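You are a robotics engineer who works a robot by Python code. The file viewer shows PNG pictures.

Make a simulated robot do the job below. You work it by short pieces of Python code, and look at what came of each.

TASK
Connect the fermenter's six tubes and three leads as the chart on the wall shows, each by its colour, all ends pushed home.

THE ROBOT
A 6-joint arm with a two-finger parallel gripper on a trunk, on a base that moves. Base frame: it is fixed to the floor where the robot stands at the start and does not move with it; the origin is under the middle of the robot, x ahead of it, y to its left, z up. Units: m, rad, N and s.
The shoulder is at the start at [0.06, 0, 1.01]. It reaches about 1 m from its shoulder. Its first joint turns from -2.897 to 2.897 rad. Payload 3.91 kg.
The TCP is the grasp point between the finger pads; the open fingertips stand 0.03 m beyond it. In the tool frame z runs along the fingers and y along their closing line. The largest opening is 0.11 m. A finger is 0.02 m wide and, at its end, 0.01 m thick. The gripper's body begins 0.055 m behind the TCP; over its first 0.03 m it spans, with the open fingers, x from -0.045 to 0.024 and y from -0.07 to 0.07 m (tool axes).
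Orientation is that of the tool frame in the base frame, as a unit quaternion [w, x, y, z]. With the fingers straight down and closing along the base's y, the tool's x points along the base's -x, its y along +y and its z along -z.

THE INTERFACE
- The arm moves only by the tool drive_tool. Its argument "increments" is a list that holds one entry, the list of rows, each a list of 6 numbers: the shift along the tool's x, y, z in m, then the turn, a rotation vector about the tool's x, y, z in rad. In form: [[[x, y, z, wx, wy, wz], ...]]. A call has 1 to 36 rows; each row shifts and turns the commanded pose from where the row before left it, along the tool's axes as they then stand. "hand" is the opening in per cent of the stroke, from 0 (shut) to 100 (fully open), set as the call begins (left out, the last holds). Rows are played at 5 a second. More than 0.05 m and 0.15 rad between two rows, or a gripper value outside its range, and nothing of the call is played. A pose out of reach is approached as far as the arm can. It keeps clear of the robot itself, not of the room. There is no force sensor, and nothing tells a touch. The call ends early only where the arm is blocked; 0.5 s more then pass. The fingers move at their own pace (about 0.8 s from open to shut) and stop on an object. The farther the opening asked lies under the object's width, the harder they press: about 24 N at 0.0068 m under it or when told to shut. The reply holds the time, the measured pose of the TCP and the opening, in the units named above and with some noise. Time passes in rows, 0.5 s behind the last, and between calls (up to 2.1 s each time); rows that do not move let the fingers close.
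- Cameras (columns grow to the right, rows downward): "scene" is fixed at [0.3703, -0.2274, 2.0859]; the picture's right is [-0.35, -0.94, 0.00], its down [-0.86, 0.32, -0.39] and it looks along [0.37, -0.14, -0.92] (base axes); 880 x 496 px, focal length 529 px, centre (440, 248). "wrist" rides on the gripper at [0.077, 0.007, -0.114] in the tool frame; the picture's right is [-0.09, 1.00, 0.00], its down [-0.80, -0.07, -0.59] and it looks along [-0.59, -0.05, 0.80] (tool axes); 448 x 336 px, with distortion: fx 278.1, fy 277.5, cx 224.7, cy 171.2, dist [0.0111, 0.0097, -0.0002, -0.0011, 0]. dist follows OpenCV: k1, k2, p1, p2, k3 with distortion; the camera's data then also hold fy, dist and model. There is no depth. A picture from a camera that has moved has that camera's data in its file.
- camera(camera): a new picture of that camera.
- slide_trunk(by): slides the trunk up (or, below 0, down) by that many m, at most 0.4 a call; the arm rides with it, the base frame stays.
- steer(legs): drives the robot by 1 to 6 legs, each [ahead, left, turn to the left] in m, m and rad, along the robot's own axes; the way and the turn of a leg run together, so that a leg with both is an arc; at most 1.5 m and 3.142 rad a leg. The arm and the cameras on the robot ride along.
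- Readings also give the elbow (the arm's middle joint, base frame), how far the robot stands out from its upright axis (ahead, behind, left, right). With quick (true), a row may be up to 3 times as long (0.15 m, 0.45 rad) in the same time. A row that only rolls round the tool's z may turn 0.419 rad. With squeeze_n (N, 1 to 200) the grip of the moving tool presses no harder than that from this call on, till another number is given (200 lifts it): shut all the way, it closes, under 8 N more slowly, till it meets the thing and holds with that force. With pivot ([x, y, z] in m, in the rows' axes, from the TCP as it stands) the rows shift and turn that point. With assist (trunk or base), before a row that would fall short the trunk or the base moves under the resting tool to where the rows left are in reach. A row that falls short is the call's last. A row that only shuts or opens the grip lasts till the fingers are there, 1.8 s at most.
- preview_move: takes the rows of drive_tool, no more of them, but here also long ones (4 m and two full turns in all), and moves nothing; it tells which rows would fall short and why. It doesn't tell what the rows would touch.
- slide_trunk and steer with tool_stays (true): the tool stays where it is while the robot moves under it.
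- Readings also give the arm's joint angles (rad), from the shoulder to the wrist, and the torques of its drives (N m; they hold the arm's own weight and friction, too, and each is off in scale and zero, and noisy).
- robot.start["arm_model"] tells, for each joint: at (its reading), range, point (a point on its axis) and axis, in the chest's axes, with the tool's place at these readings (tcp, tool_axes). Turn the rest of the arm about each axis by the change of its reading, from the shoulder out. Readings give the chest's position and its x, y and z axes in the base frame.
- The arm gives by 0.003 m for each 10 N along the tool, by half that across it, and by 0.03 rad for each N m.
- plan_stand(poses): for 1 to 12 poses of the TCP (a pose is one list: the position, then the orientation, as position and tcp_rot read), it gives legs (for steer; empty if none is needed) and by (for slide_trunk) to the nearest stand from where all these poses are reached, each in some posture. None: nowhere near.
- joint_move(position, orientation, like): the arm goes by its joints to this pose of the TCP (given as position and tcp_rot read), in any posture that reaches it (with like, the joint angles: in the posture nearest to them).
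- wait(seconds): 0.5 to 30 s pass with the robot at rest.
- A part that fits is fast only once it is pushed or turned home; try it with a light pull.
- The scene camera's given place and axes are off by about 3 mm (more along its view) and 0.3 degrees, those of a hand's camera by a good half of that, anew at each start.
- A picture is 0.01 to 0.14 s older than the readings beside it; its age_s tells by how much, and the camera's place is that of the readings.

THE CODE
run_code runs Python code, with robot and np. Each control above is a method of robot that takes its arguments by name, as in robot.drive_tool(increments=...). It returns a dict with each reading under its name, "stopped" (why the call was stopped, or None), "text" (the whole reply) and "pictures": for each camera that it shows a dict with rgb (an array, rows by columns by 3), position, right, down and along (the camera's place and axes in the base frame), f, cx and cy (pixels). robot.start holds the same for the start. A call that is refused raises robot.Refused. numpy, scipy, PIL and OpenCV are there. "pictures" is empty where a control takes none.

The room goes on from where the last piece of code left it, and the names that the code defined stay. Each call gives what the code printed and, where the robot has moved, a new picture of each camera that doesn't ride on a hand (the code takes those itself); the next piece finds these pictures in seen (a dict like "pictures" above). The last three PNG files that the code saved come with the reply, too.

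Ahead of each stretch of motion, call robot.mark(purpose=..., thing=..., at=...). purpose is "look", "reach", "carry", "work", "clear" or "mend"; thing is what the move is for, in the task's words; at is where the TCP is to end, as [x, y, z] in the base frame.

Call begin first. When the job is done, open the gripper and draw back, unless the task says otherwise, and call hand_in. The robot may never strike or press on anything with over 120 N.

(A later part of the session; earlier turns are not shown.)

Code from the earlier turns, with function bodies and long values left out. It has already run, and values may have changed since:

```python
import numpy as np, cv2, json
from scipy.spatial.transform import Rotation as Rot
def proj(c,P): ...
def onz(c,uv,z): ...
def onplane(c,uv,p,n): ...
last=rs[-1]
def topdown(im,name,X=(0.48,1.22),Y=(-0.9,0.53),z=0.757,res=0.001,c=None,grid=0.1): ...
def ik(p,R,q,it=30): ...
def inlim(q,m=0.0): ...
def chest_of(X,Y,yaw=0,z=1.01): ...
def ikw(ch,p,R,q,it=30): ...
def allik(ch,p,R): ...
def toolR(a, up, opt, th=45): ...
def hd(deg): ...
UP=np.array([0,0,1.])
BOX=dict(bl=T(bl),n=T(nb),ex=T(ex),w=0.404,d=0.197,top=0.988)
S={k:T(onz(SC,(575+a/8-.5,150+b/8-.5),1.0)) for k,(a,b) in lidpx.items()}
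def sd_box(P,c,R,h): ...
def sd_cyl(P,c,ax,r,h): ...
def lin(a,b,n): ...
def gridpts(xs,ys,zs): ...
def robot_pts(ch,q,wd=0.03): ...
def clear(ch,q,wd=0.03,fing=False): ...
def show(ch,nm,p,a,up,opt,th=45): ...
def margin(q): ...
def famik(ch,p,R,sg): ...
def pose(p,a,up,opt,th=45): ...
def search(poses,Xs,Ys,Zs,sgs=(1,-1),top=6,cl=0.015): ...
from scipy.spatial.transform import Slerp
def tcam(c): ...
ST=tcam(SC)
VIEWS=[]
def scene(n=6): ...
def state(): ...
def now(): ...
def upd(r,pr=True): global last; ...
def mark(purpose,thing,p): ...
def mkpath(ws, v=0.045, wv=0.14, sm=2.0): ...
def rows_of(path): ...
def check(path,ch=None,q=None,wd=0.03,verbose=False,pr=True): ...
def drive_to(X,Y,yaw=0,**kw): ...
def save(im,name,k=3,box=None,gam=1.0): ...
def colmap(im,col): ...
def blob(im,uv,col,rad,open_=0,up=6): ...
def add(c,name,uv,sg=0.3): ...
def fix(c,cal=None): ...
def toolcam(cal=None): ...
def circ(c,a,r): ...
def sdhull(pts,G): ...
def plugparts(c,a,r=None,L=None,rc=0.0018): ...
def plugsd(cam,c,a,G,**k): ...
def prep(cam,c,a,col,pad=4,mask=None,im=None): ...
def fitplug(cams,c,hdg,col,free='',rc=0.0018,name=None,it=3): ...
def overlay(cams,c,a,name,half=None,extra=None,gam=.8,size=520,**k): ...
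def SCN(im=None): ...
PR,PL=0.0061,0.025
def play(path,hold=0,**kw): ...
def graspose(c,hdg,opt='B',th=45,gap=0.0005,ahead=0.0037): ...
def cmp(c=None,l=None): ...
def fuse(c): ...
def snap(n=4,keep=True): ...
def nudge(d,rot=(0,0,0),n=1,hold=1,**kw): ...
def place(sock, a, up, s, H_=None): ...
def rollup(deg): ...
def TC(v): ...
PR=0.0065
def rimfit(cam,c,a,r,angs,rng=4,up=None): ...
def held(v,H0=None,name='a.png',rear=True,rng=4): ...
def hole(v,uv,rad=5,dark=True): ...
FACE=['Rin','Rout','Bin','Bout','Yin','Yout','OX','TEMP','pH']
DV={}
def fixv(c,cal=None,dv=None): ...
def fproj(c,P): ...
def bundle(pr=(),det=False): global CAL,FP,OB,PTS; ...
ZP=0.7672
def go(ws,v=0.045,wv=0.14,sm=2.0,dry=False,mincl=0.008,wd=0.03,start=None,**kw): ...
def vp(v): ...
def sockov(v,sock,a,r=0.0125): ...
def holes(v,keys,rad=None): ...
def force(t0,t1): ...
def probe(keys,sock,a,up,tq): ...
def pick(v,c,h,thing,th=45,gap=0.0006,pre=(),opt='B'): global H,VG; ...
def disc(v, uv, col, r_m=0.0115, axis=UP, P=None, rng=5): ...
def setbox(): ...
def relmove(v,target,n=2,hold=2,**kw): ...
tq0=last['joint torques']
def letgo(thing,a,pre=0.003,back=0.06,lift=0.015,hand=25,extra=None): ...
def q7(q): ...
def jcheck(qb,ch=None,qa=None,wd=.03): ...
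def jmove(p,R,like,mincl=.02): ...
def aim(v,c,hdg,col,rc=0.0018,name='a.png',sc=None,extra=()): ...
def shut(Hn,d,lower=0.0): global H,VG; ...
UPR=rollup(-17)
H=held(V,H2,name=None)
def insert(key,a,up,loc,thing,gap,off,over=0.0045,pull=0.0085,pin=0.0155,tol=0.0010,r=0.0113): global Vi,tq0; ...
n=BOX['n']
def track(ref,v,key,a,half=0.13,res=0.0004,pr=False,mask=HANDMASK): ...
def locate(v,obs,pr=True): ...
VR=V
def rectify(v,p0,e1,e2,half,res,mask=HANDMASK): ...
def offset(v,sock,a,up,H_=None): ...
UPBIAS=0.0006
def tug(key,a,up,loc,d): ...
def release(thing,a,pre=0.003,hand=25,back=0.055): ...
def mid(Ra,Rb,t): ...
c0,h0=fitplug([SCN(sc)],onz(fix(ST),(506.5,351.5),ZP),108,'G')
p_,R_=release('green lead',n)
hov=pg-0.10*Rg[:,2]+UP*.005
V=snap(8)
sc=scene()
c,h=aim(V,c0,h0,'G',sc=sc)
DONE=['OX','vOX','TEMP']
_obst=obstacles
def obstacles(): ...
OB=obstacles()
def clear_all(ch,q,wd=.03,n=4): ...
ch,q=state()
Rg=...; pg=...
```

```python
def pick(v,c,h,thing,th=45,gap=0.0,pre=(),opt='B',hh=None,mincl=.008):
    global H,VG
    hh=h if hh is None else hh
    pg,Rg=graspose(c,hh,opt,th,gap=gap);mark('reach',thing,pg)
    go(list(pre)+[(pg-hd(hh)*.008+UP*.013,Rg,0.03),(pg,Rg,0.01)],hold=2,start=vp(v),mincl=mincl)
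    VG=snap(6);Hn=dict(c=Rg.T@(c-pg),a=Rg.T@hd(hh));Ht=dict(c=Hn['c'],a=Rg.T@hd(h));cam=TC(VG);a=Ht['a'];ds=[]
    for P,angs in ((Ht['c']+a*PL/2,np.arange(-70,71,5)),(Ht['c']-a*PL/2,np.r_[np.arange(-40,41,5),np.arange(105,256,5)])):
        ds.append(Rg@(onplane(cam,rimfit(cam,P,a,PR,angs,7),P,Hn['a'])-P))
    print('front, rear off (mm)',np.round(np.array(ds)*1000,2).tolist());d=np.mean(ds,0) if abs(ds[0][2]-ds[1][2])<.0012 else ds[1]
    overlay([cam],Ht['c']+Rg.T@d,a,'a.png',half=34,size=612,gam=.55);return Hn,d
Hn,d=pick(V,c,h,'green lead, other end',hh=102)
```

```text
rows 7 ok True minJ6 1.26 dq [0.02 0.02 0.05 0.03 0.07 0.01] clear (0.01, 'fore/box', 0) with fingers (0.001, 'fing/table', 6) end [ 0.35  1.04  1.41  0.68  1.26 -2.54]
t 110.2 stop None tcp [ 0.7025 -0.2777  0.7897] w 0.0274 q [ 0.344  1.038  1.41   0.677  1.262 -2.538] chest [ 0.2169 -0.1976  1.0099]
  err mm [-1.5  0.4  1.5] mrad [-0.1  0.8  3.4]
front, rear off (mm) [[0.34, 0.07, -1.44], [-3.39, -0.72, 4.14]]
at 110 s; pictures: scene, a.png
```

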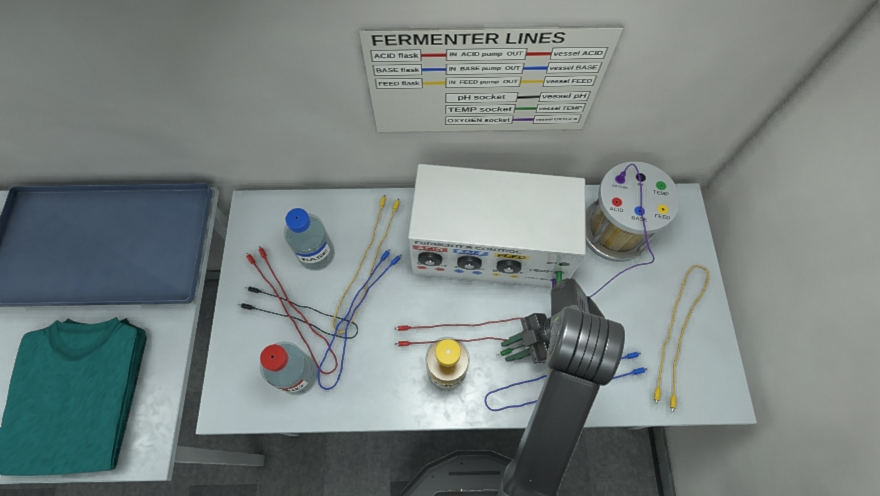

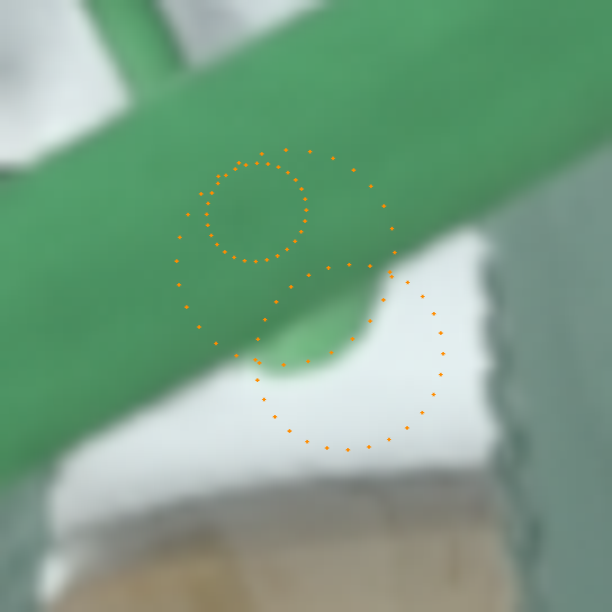

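```python
shut(Hn,[0.0003,0,-0.0014]);H=Hn
p_,R_=now()
for Yb in (-0.2,-0.35,-0.45):
  for yaw in (140,155,170):
    ch=chest_of(0.217,Yb);fin=place(S['vTEMP'],-UP,hd(yaw),0);via=place(S['vTEMP']+hd(yaw)*.035,-UP,hd(yaw),0.075)
    q,ok=ikw(ch,*fin,[0.2,1,.8,-.4,.6,-2.5]);q2,ok2=ikw(ch,*via,q);print(Yb,yaw,ok,ok2,q.round(2),q2.round(2),clear_all(ch,q,.012,3))
```

```text
t 110.7 stop None tcp [ 0.7035 -0.2761  0.7895] w 0.0274 q [ 0.342  1.04   1.407  0.677  1.262 -2.538] chest [ 0.217  -0.1976  1.0099]
t 112.1 stop None tcp [ 0.7037 -0.2776  0.7889] w 0.0125 q [ 0.344  1.042  1.407  0.677  1.262 -2.538] chest [ 0.217  -0.1976  1.0099]
front shift up 2.42 y -1.77 | rear up 0.20 y 0.36 mm
held {'c': array([ 0.0007, -0.0011,  0.0283]), 'a': array([-0.7669,  0.    ,  0.6417])} angle to z -50.1
-0.2 140 True True [ 0.39  1.18  0.54 -0.35  0.69 -2.65] [ 0.37  1.02  0.65 -0.34  0.74 -2.65] [(0.004, 'fing/vessel'), (0.03, 'body/plug_vOX'), (0.039, 'body/vessel')]
-0.2 155 True True [ 0.44  1.16  0.52  0.01  0.68 -3.15] [ 0.44  1.    0.62  0.01  0.73 -3.15] [(0.004, 'fing/vessel'), (0.039, 'body/vessel'), (0.048, 'body/plug_vOX')]
-0.2 170 True True [ 0.5   1.19  0.41  0.32  0.82 -3.6 ] [ 0.52  1.04  0.5   0.32  0.87 -3.6 ] [(0.004, 'fing/vessel'), (0.039, 'body/vessel'), (0.066, 'body/plug_vOX')]
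-0.35 140 True True [ 0.2   1.03  0.9  -0.65  0.59 -2.21] [ 0.17  0.88  0.96 -0.6   0.68 -2.26] [(0.004, 'fing/vessel'), (0.03, 'body/plug_vOX'), (0.039, 'body/vessel')]
-0.35 155 True True [ 0.24  1.    0.91 -0.3   0.48 -2.73] [ 0.23  0.84  0.98 -0.27  0.56 -2.76] [(0.004, 'fing/vessel'), (0.039, 'body/vessel'), (0.048, 'body/plug_vOX')]
-0.35 170 True True [ 0.3   0.99  0.83  0.18  0.55 -3.39] [ 0.31  0.84  0.9   0.16  0.63 -3.37] [(0.004, 'fing/vessel'), (0.039, 'body/vessel'), (0.066, 'body/plug_vOX')]
-0.45 140 True True [ 0.06  0.98  1.01 -0.8   0.63 -1.96] [ 0.02  0.84  1.05 -0.73  0.73 -2.03] [(0.004, 'fing/vessel'), (0.03, 'body/plug_vOX'), (0.039, 'body/vessel')]
-0.45 155 True True [ 0.1   0.94  1.06 -0.57  0.44 -2.37] [ 0.08  0.79  1.11 -0.5   0.54 -2.45] [(0.004, 'fing/vessel'), (0.039, 'body/vessel'), (0.048, 'body/plug_vOX')]
-0.45 170 True True [ 0.15  0.93  1.   -0.04  0.43 -3.09] [ 0.15  0.77  1.06 -0.03  0.52 -3.1 ] [(0.004, 'fing/vessel'), (0.039, 'body/vessel'), (0.066, 'body/plug_vOX')]
at 112 s; pictures: scene, b.png
```

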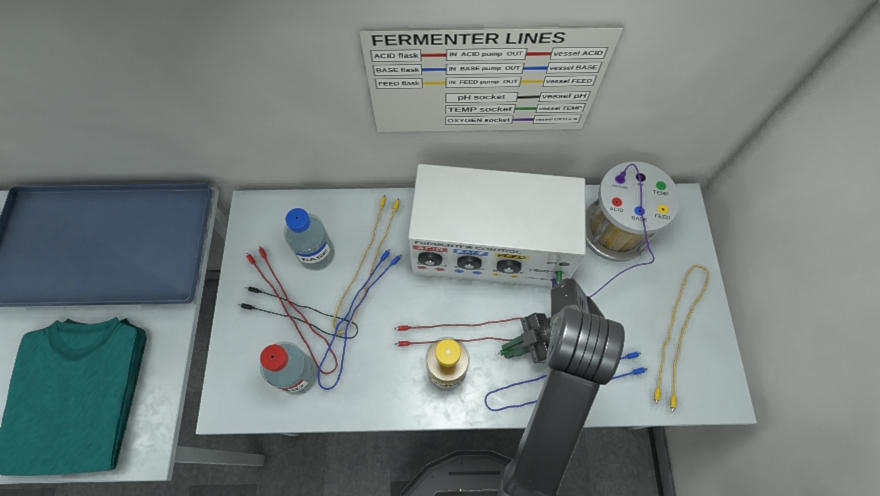

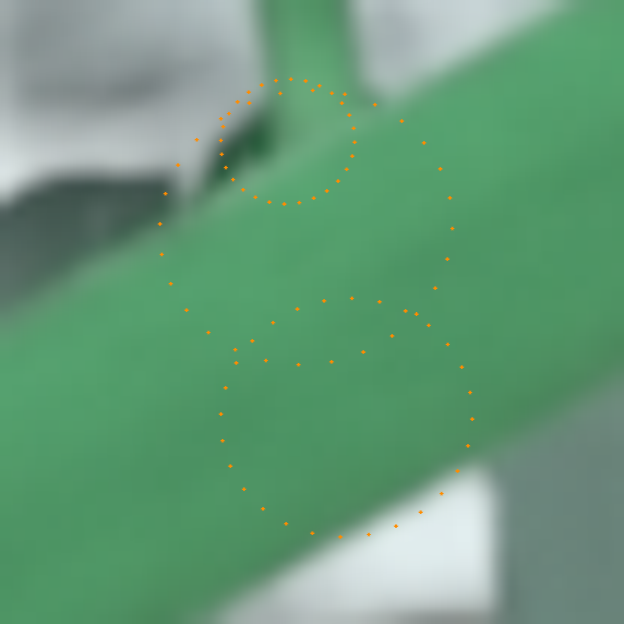

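```python
up=hd(140);via=place(S['vTEMP']+up*.035,-UP,up,0.075)
p_,R_=now();pm=np.array([0.77,-0.47,1.06]);Rm=mid(R_,via[1],.5)
ws=[(p_+UP*.03,R_,.02),(p_+np.array([-.015,-.01,.13]),mid(R_,via[1],.1)),(pm,Rm)]
path=go(ws+[(np.array([0.9,-0.57,1.1]),mid(R_,via[1],.85)),via],v=.03,wv=.12,sm=3,wd=.012,dry=True)
mark('carry','green lead to the vessel TEMP port',pm)
go(ws,v=.03,wv=.12,sm=3,wd=.012,hold=1)
V=snap(3);save(V['rgb'],'a.png',2);save(scene(2),'b.png',5,(440,200,730,440))
```

```text
rows 26 ok True minJ6 0.74 dq [0.01 0.08 0.07 0.06 0.07 0.03] clear (0.033, 'body/plug_TEMP', 1) with fingers (0.004, 'fing/table', 0) end [ 0.37  1.02  0.64 -0.34  0.74 -2.66]
rows 17 ok True minJ6 1.26 dq [0.01 0.07 0.04 0.06 0.01 0.03] clear (0.033, 'body/plug_TEMP', 1) with fingers (0.004, 'fing/table', 0) end [ 0.42  0.61  1.16  0.12  1.29 -2.57]
t 115.8 stop None tcp [ 0.7719 -0.4699  1.0588] w 0.0125 q [ 0.422  0.611  1.162  0.117  1.293 -2.566] chest [ 0.2166 -0.1977  1.0099]
  err mm [ 1.4 -0.1 -1.4] mrad [-0.3  0.9 -5.1]
at 117 s; pictures: scene, a.png, b.png
```

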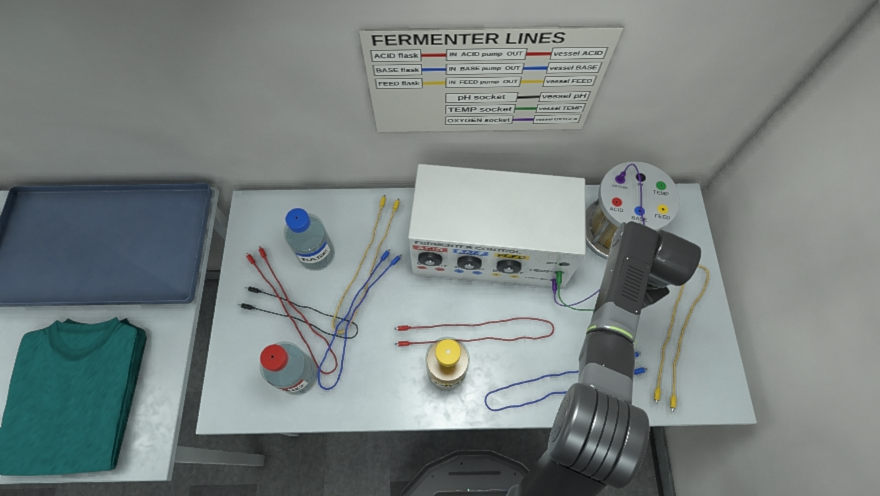

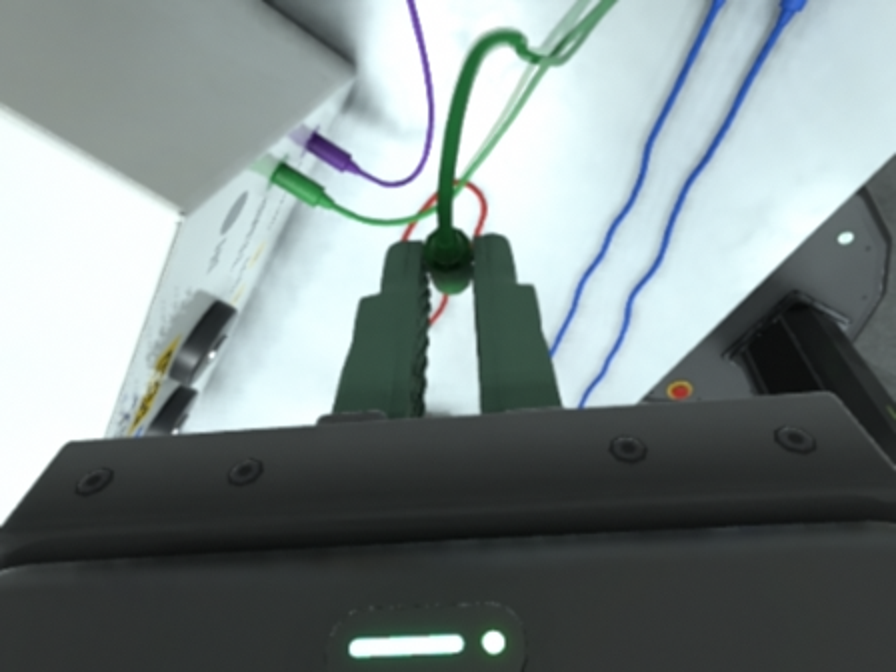

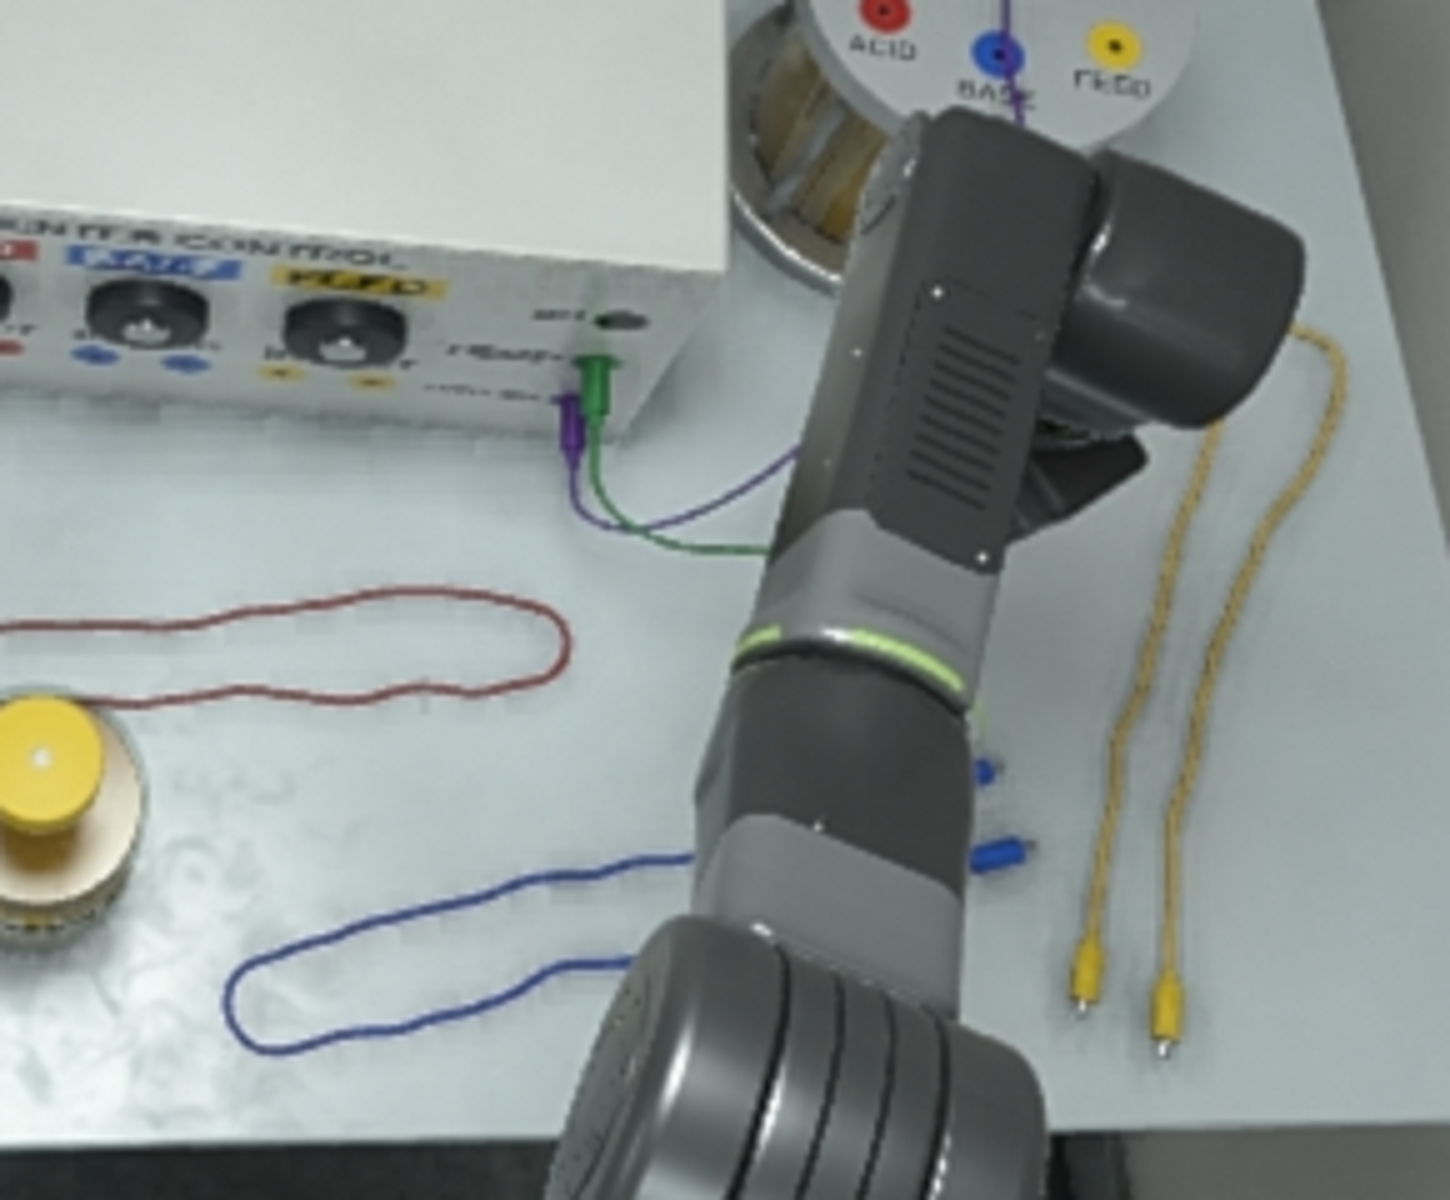

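```python
via=place(S['vTEMP']+up*.02,-UP,up,0.07)
mark('carry','green lead to the vessel TEMP port',via[0])
go([(np.array([0.93,-0.66,1.09]),mid(R_,via[1],.85)),(np.array([1.0,-0.665,1.075]),via[1]),via],v=.03,wv=.12,sm=3,wd=.012,hold=3,mincl=.02)
V=snap(8);save(V['rgb'],'a.png',3);H2=held(V,name='c.png',rng=5);save(scene(4),'b.png',6,(520,140,760,340))
```

```text
rows 16 ok True minJ6 0.78 dq [0.03 0.05 0.08 0.05 0.08 0.04] clear (0.094, 'body/plug_vOX', 15) with fingers (0.074, 'fing/vessel', 15) end [ 0.37  1.07  0.56 -0.32  0.78 -2.68]
t 121.0 stop None tcp [ 1.0258 -0.6135  1.0662] w 0.0125 q [ 0.375  1.066  0.562 -0.316  0.771 -2.683] chest [ 0.217  -0.198   1.0104]
  err mm [-0.1 -0.5  3. ] mrad [-0.7 -5.3  2.6]
front shift up 2.35 y 1.40 | rear up -1.82 y -1.97 mm
held {'c': array([0.0013, 0.0003, 0.0291]), 'a': array([-0.8139,  0.    ,  0.581 ])} angle to z -54.5
at 121 s; pictures: scene, a.png, c.png, b.png
```

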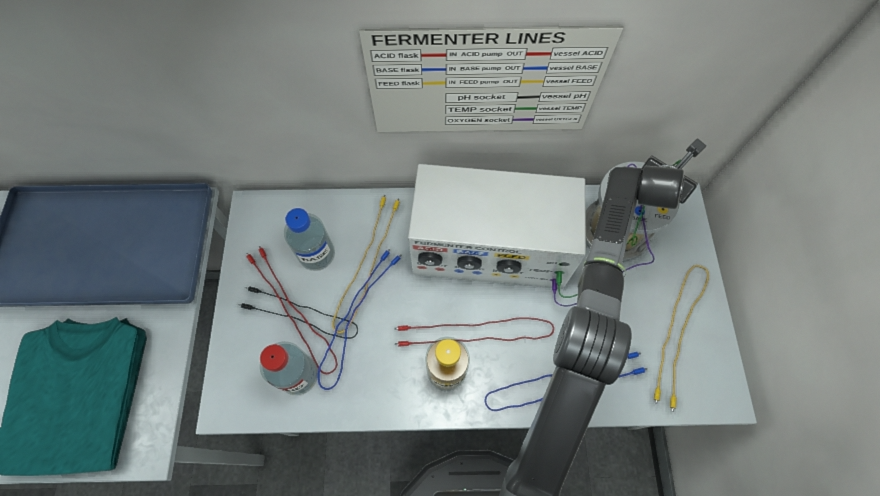

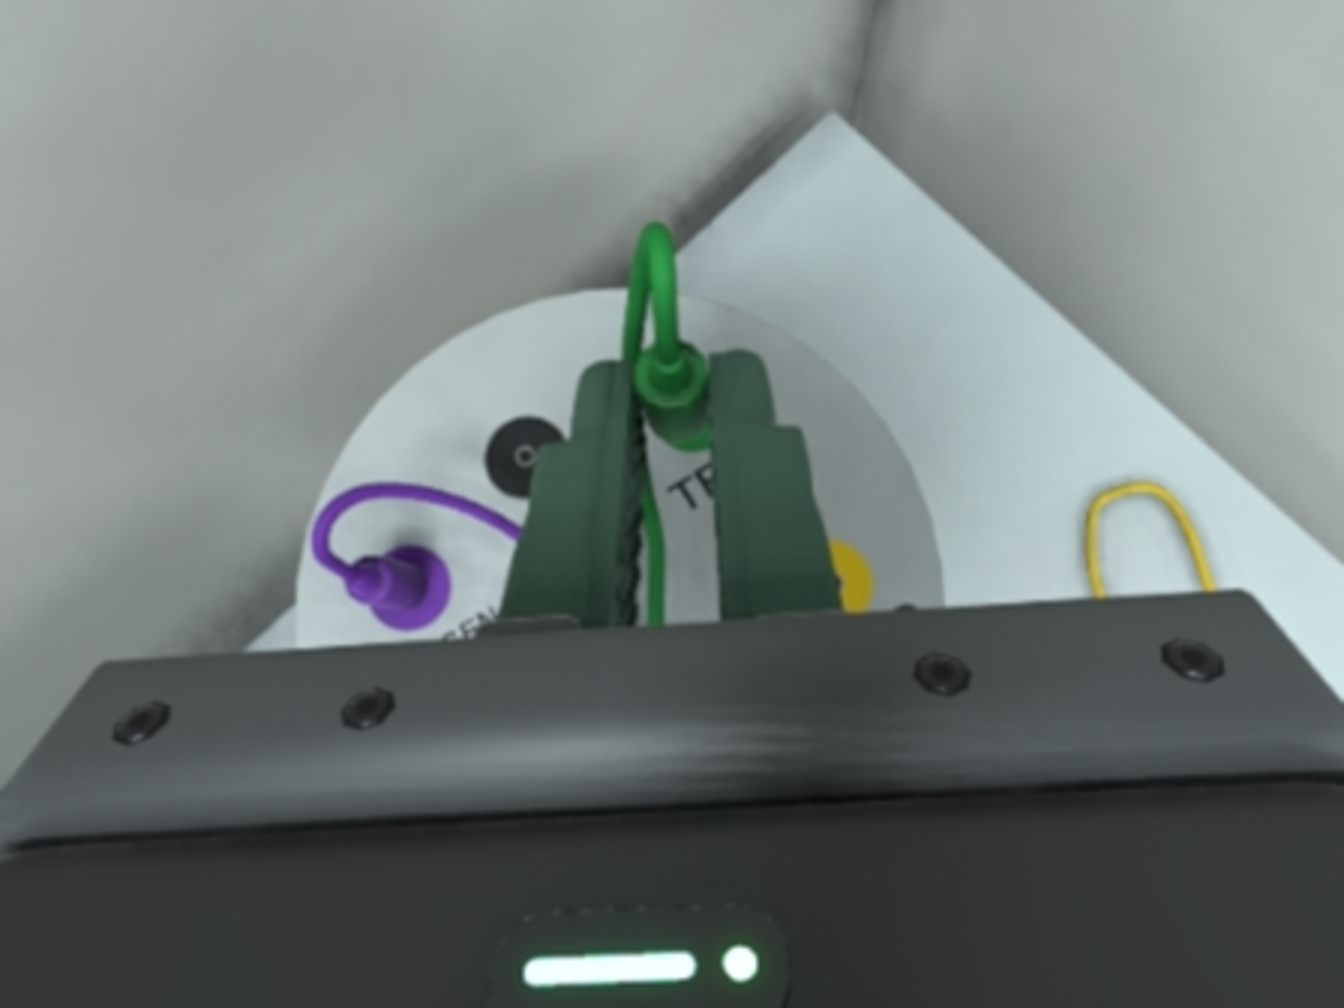

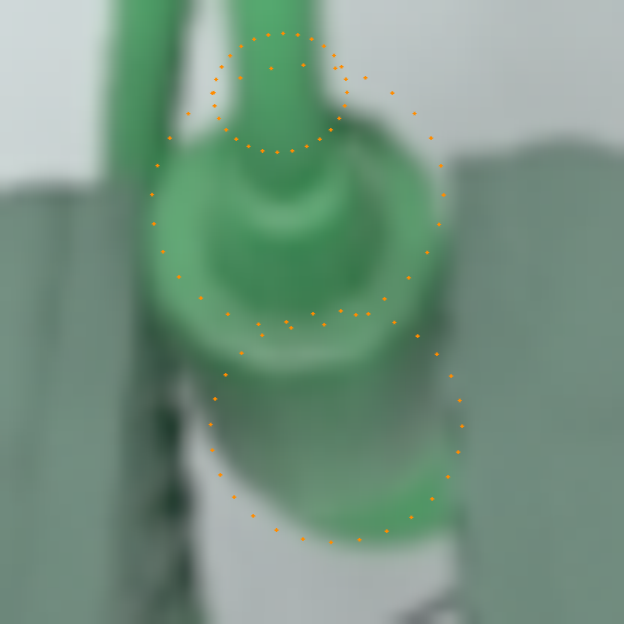

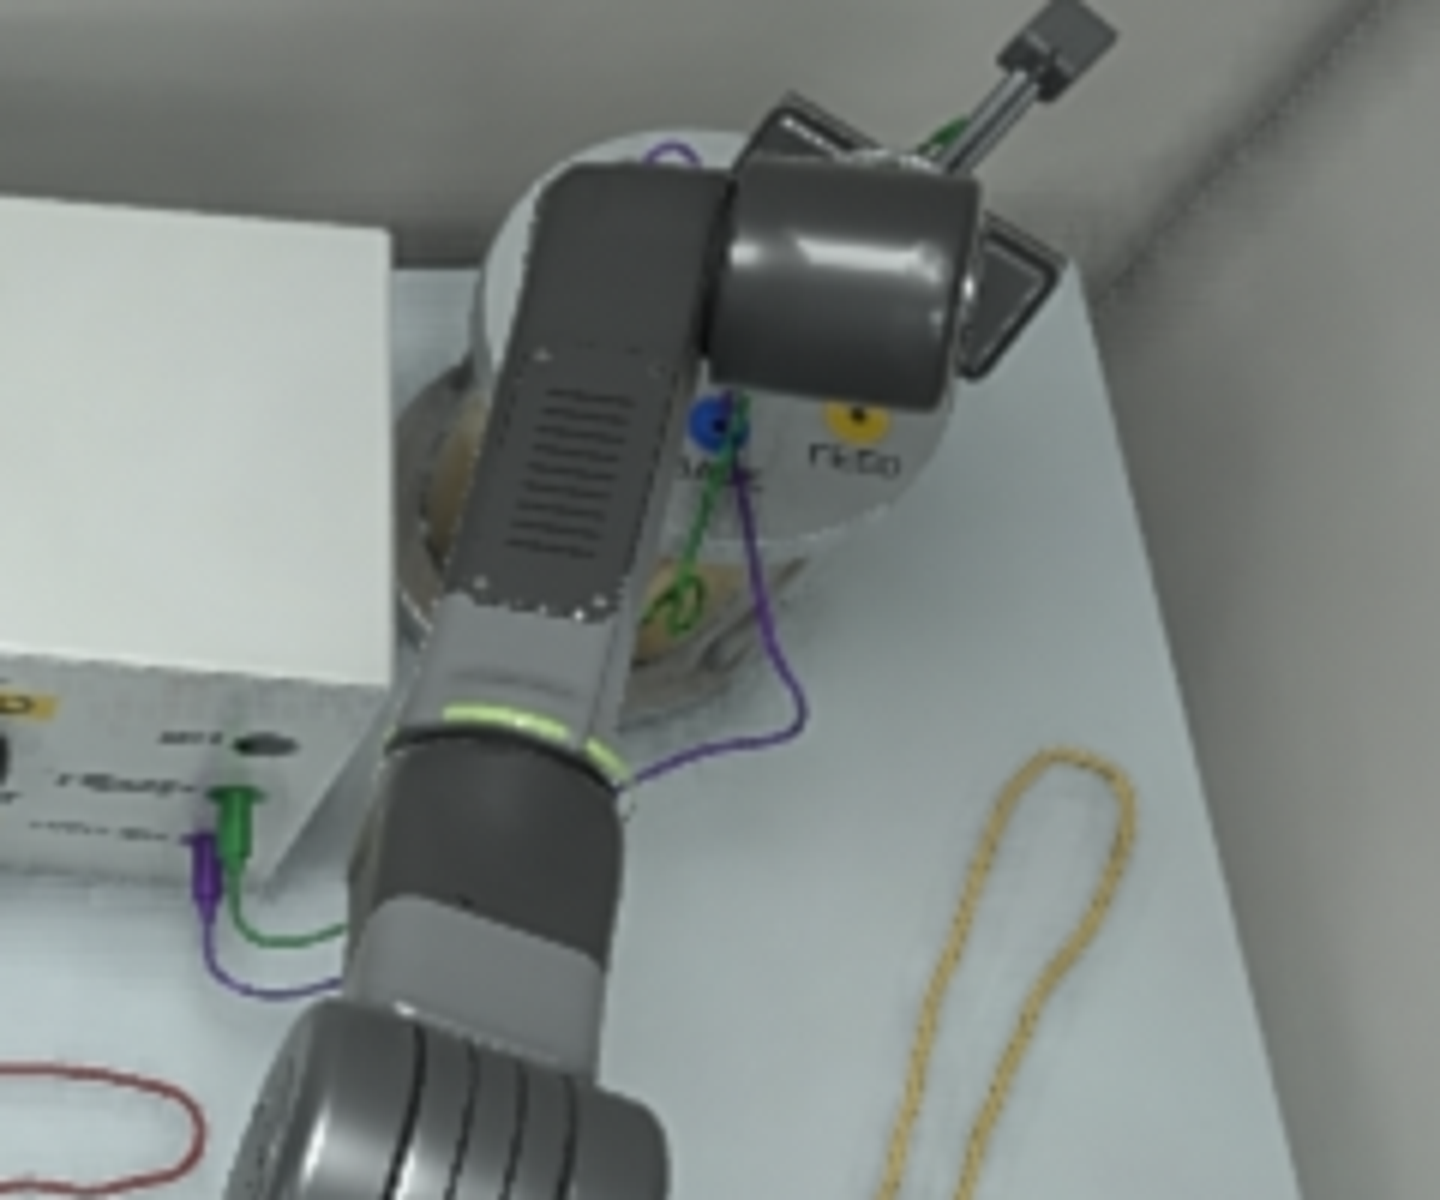

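```python
H=held(VIEWS[-2],Hn,name='a.png',rng=3);H['c'][1]=-0.0001
overlay([TC(VIEWS[-2]),TC(V)],H['c'],H['a'],'a.png',half=26,size=624,gam=.55)
ob=[('vpH',hole(V,np.array((526,455.5))/3-.33,3)),('vY',disc(V,proj(fixv(V),S['vY']),'Y',P=S['vY'],rng=3))];print(ob,[proj(fixv(V),S[k]) for k,_ in ob]);locate(V,ob)
```

```text
front shift up 0.03 y -0.44 | rear up 0.45 y 0.08 mm
held {'c': array([ 0.0015, -0.0003,  0.029 ]), 'a': array([-0.6952,  0.    ,  0.7189])} angle to z -44.0
[('vpH', array([174.6843, 151.5945])), ('vY', array([277.5187, 193.1357]))] [array([173.7698, 153.0306]), array([274.6187, 195.5357])]
locate [ 0.3  2.2 -2.3  0.8 -0.2 -6.6] n 2 rms px 0.32
at 121 s; pictures: a.png
```

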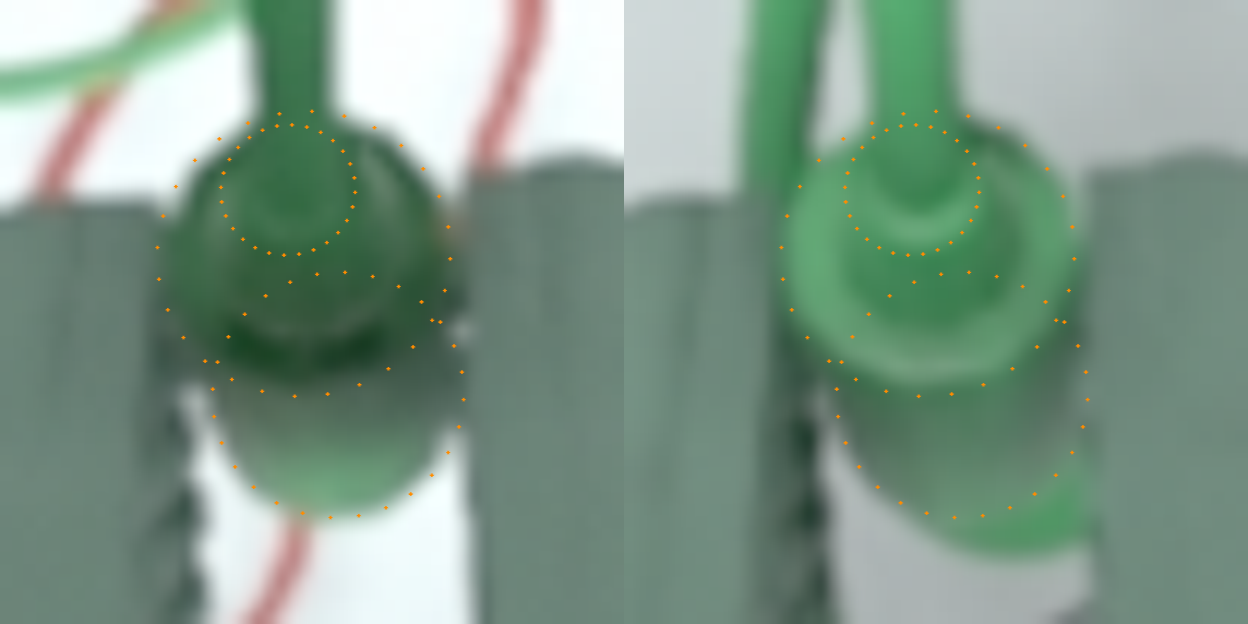

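```python
H['a']=np.array([-np.sin(np.radians(44.7)),0,np.cos(np.radians(44.7))])
DV.pop(V['id']);locate(V,ob[:1])
so=place(S['vTEMP'],-UP,up,0.034);mark('carry','green lead to the vessel TEMP port',so[0])
go([so],v=.015,wd=.012,hold=2,start=vp(V))
V=snap(8);save(V['rgb'],'a.png',3)
overlay([TC(V)],H['c'],H['a'],'b.png',half=45,size=720,gam=.6,extra=sockov(V,S['vTEMP'],UP,.0115))
```

```text
locate [-0.3  1.4 -0.1  0.6  0.2  0.3] n 1 rms px 0.03
rows 5 ok True minJ6 0.77 dq [0.   0.03 0.03 0.   0.   0.  ] clear (0.054, 'body/plug_vOX', 4) with fingers (0.039, 'fing/vessel', 4) end [ 0.38  1.16  0.47 -0.31  0.77 -2.69]
t 122.6 stop None tcp [ 1.0413 -0.6266  1.0258] w 0.0125 q [ 0.386  1.161  0.476 -0.309  0.771 -2.697] chest [ 0.2171 -0.1981  1.0104]
  err mm [-0.2 -0.4 -0.6] mrad [-1.   1.1  5.3]
at 123 s; pictures: scene, a.png, b.png
```

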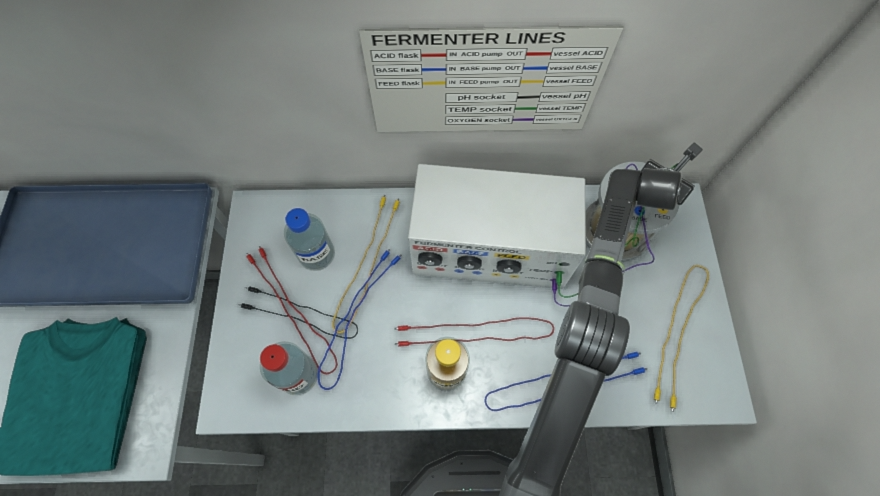

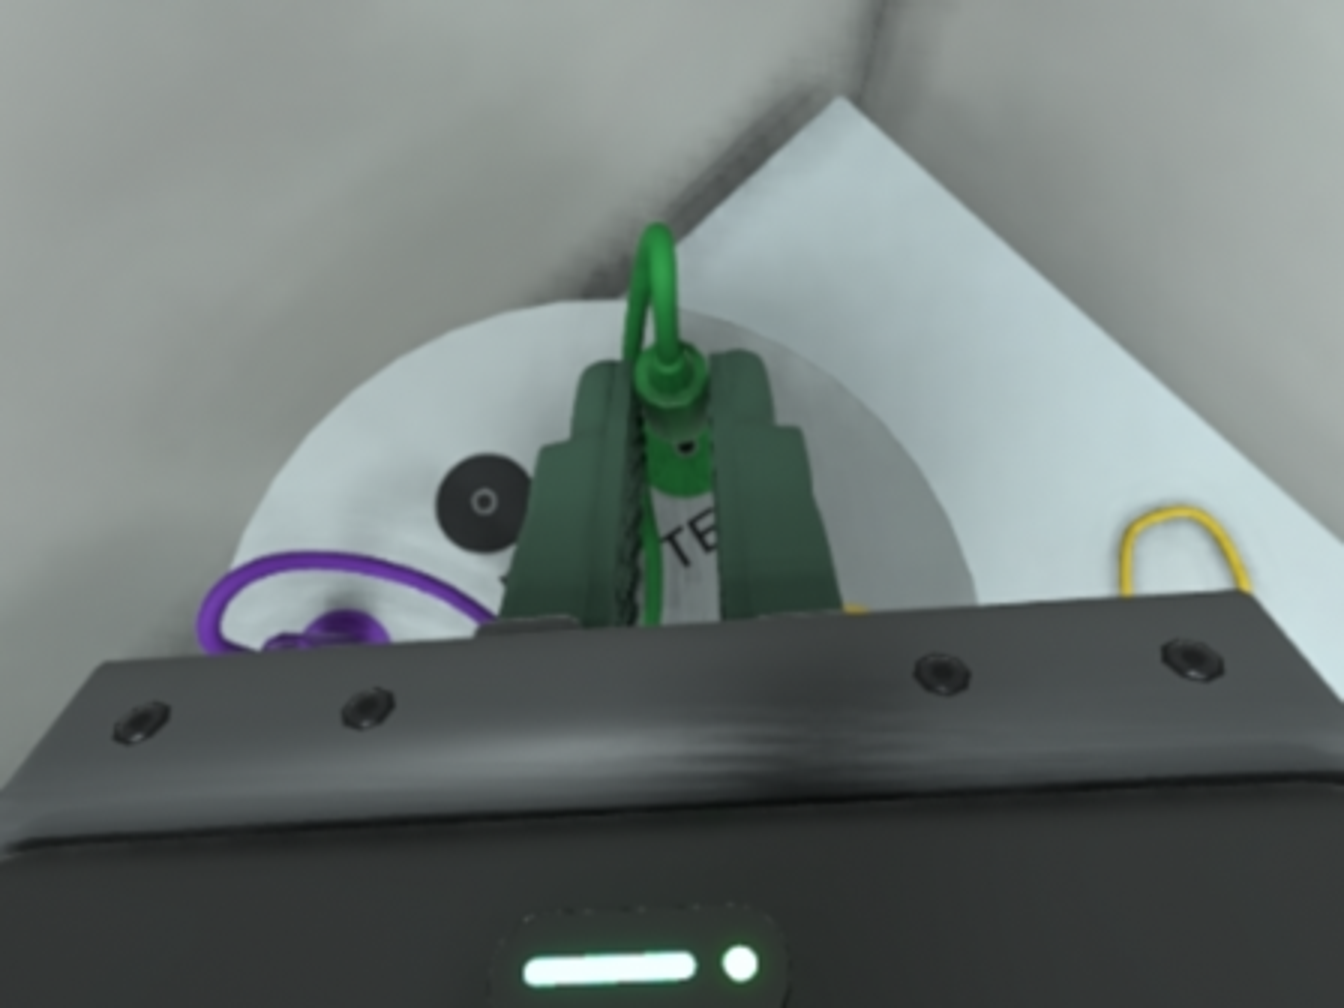

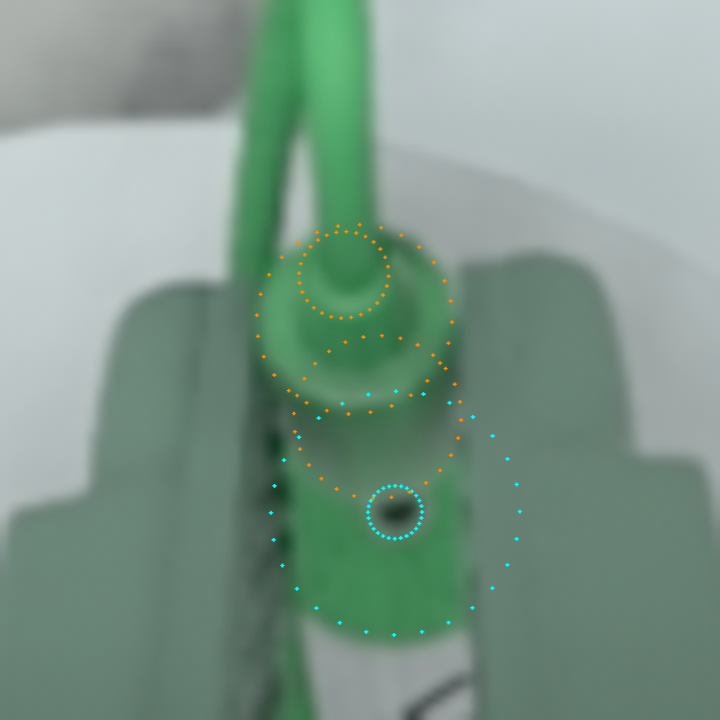

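```python
ob=[('vpH',hole(V,np.array((484,501))/3-.33,3)),('vTEMP',hole(V,np.array((685.5,446.5))/3-.33,3))];print(ob);locate(V,ob);gap,off=offset(V,S['vTEMP'],-UP,up)
VR=V
def ring(v,k):
    # the black port: its disc rim
    return (k,disc(v,proj(fixv(v),S[k]),'K',P=S[k],rng=4))
print(ring(V,'vpH'))
def locT(v):
    u=ring(v,'vpH');return [('vpH',u[1]+dpH)]+track(VR,v,'vTEMP',-UP)
dpH=ob[0][1]-ring(V,'vpH')[1]
insert('vTEMP',-UP,up,locT,'green lead into the vessel TEMP port',gap,off,over=0.0055,pull=0.011);
```

```text
[('vpH', array([160.9121, 166.8047])), ('vTEMP', array([228.3511, 148.6363]))]
locate [ 0.2  0.2 -0.3 -0.3  0.2  1.8] n 2 rms px 0.19
gap 33.2 mm | pin tip off: up 0.53 left 0.11 mm | tilt up 0.0 left 0.1 deg
('vpH', array([160.9151, 167.261 ]))
t 123.6 stop None tcp [ 1.0405 -0.6272  1.0083] w 0.0125 q [ 0.386  1.171  0.503 -0.321  0.735 -2.679] chest [ 0.2171 -0.1981  1.0104]
gap 14.2 mm | pin tip off: up 0.08 left -0.57 mm | tilt up 0.0 left 0.2 deg
t 124.7 stop None tcp [ 1.0415 -0.6278  1.0031] w 0.0125 q [ 0.386  1.178  0.513 -0.33   0.717 -2.67 ] chest [ 0.2167 -0.198   1.0104]
gap 7.8 mm | pin tip off: up -0.56 left -0.35 mm | tilt up -0.2 left 0.2 deg
   force [ 1.9 -0.6 -4.1] along 4.1
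t 125.7 stop None tcp [ 1.0417 -0.6278  0.9918] w 0.0125 q [ 0.386  1.185  0.534 -0.347  0.684 -2.653] chest [ 0.2159 -0.1982  1.0108]
gap -1.1 mm | pin tip off: up -0.35 left -0.26 mm | tilt up -0.6 left 0.1 deg
   force [  1.2   0.2 -10.7] along 10.7
t 126.7 stop None tcp [ 1.0411 -0.629   0.9952] w 0.0125 q [ 0.387  1.182  0.517 -0.318  0.717 -2.679] chest [ 0.2181 -0.1987  1.0084]
gap -0.7 mm | pin tip off: up -0.55 left -0.67 mm | tilt up 0.4 left 0.0 deg
   force [-0.4 -3.4  8.4] along -8.4
at 127 s; pictures: scene, b.png
```

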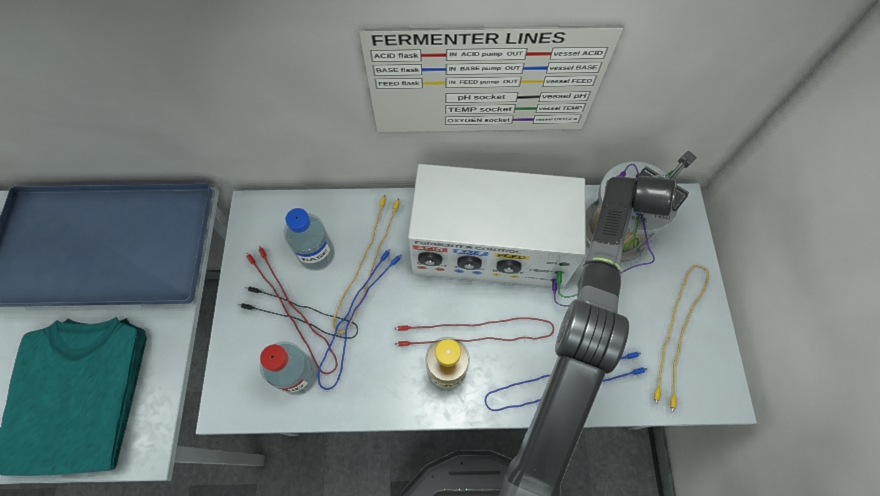

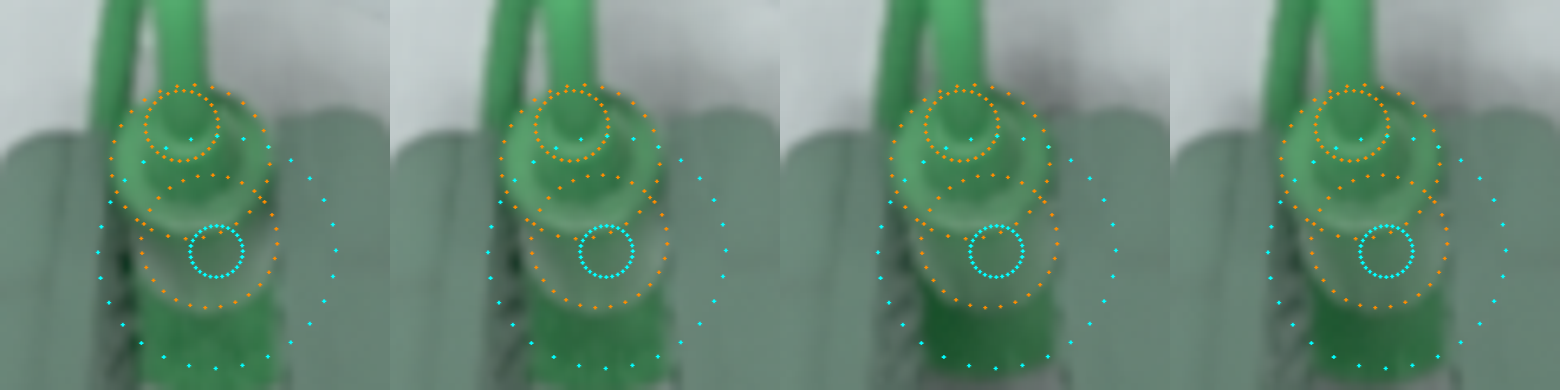

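```python
DONE.append('vTEMP');
letgo('green lead',-UP,pre=0.005,back=0.075,lift=0.04);OB=obstacles()
V=snap(8);save(V['rgb'],'a.png',3)
sc=scene();SS=SCN(sc);topdown(sc,'b.png',X=(0.55,1.2),Y=(-0.1,0.52),z=ZP,res=0.0006,c=SS)
k1,hk1=fitplug([SS],onz(SS,(253.5,290),ZP),72,'K');k2,hk2=fitplug([SS],onz(SS,(246,306),ZP),75,'K')
for g,h in ((k1,hk1),(k2,hk2)):
    pg,Rg=graspose(g,h);print('--')
    for Y in (0,0.1,0.2,0.3,0.4):
        ch=chest_of(0.217,Y,0,1.01);q=famik(ch,pg,Rg,1);print(Y,None if q is None else (q.round(2),clear_all(ch,q)[1:]))
```

```text
t 127.9 stop None tcp [ 1.0405 -0.6284  0.9936] w 0.0274 q [ 0.386  1.185  0.517 -0.332  0.716 -2.663] chest [ 0.2173 -0.1999  1.011 ]
rows 7 ok True minJ6 0.71 dq [0.   0.04 0.04 0.01 0.01 0.01] clear (0.035, 'body/plug_vOX', 0) with fingers (0.01, 'fing/vessel', 0) end [ 0.36  0.97  0.69 -0.34  0.76 -2.65]
t 129.5 stop None tcp [ 1.0012 -0.5954  1.0869] w 0.0275 q [ 0.363  0.972  0.682 -0.335  0.77  -2.655] chest [ 0.2171 -0.1997  1.011 ]
  err mm [-0.1  0.6 -0.7] mrad [0.7 0.7 1.1]
plug [0.8769 0.3908 0.7672] hdg 73.8 r,L [0.0065 0.025 ] pitch 0.0 rms 0.085
plug [0.8318 0.4034 0.7672] hdg 75.9 r,L [0.0065 0.025 ] pitch 0.0 rms 0.082
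--
0 (array([-0.45,  1.15,  1.05,  1.06,  0.65, -1.62]), [(0.015, 'body/fB'), (0.035, 'cam/table'), (0.04, 'wrist/fB')])
0.1 (array([-0.29,  1.11,  1.16,  1.1 ,  0.73, -1.81]), [(0.015, 'body/fB'), (0.035, 'cam/table'), (0.037, 'fore/fB')])
0.2 (array([-0.11,  1.09,  1.21,  1.08,  0.83, -1.94]), [(0.015, 'body/fB'), (0.03, 'fore/fB'), (0.032, 'wrist/fB')])
0.3 (array([ 0.06,  1.09,  1.21,  1.02,  0.94, -2.02]), [(0.015, 'body/fB'), (0.025, 'fore/fB'), (0.027, 'wrist/fB')])
0.4 (array([ 0.23,  1.12,  1.14,  0.94,  1.07, -2.07]), [(0.015, 'body/fB'), (0.022, 'fore/fB'), (0.024, 'wrist/fB')])
--
0 (array([-0.49,  1.11,  1.16,  1.14,  0.62, -1.72]), [(0.035, 'cam/table'), (0.038, 'body/fR'), (0.038, 'fore/fR')])
0.1 (array([-0.32,  1.06,  1.27,  1.18,  0.7 , -1.91]), [(0.035, 'cam/table'), (0.038, 'body/fR'), (0.041, 'wrist/fR')])
0.2 (array([-0.14,  1.04,  1.34,  1.14,  0.8 , -2.04]), [(0.035, 'cam/table'), (0.038, 'body/fR'), (0.041, 'wrist/fR')])
0.3 (array([ 0.05,  1.05,  1.34,  1.06,  0.92, -2.12]), [(0.035, 'cam/table'), (0.038, 'body/fR'), (0.041, 'wrist/fR')])
0.4 (array([ 0.22,  1.07,  1.28,  0.96,  1.04, -2.17]), [(0.035, 'cam/table'), (0.038, 'body/fR'), (0.041, 'wrist/fR')])
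at 130 s; pictures: scene, a.png, b.png
```

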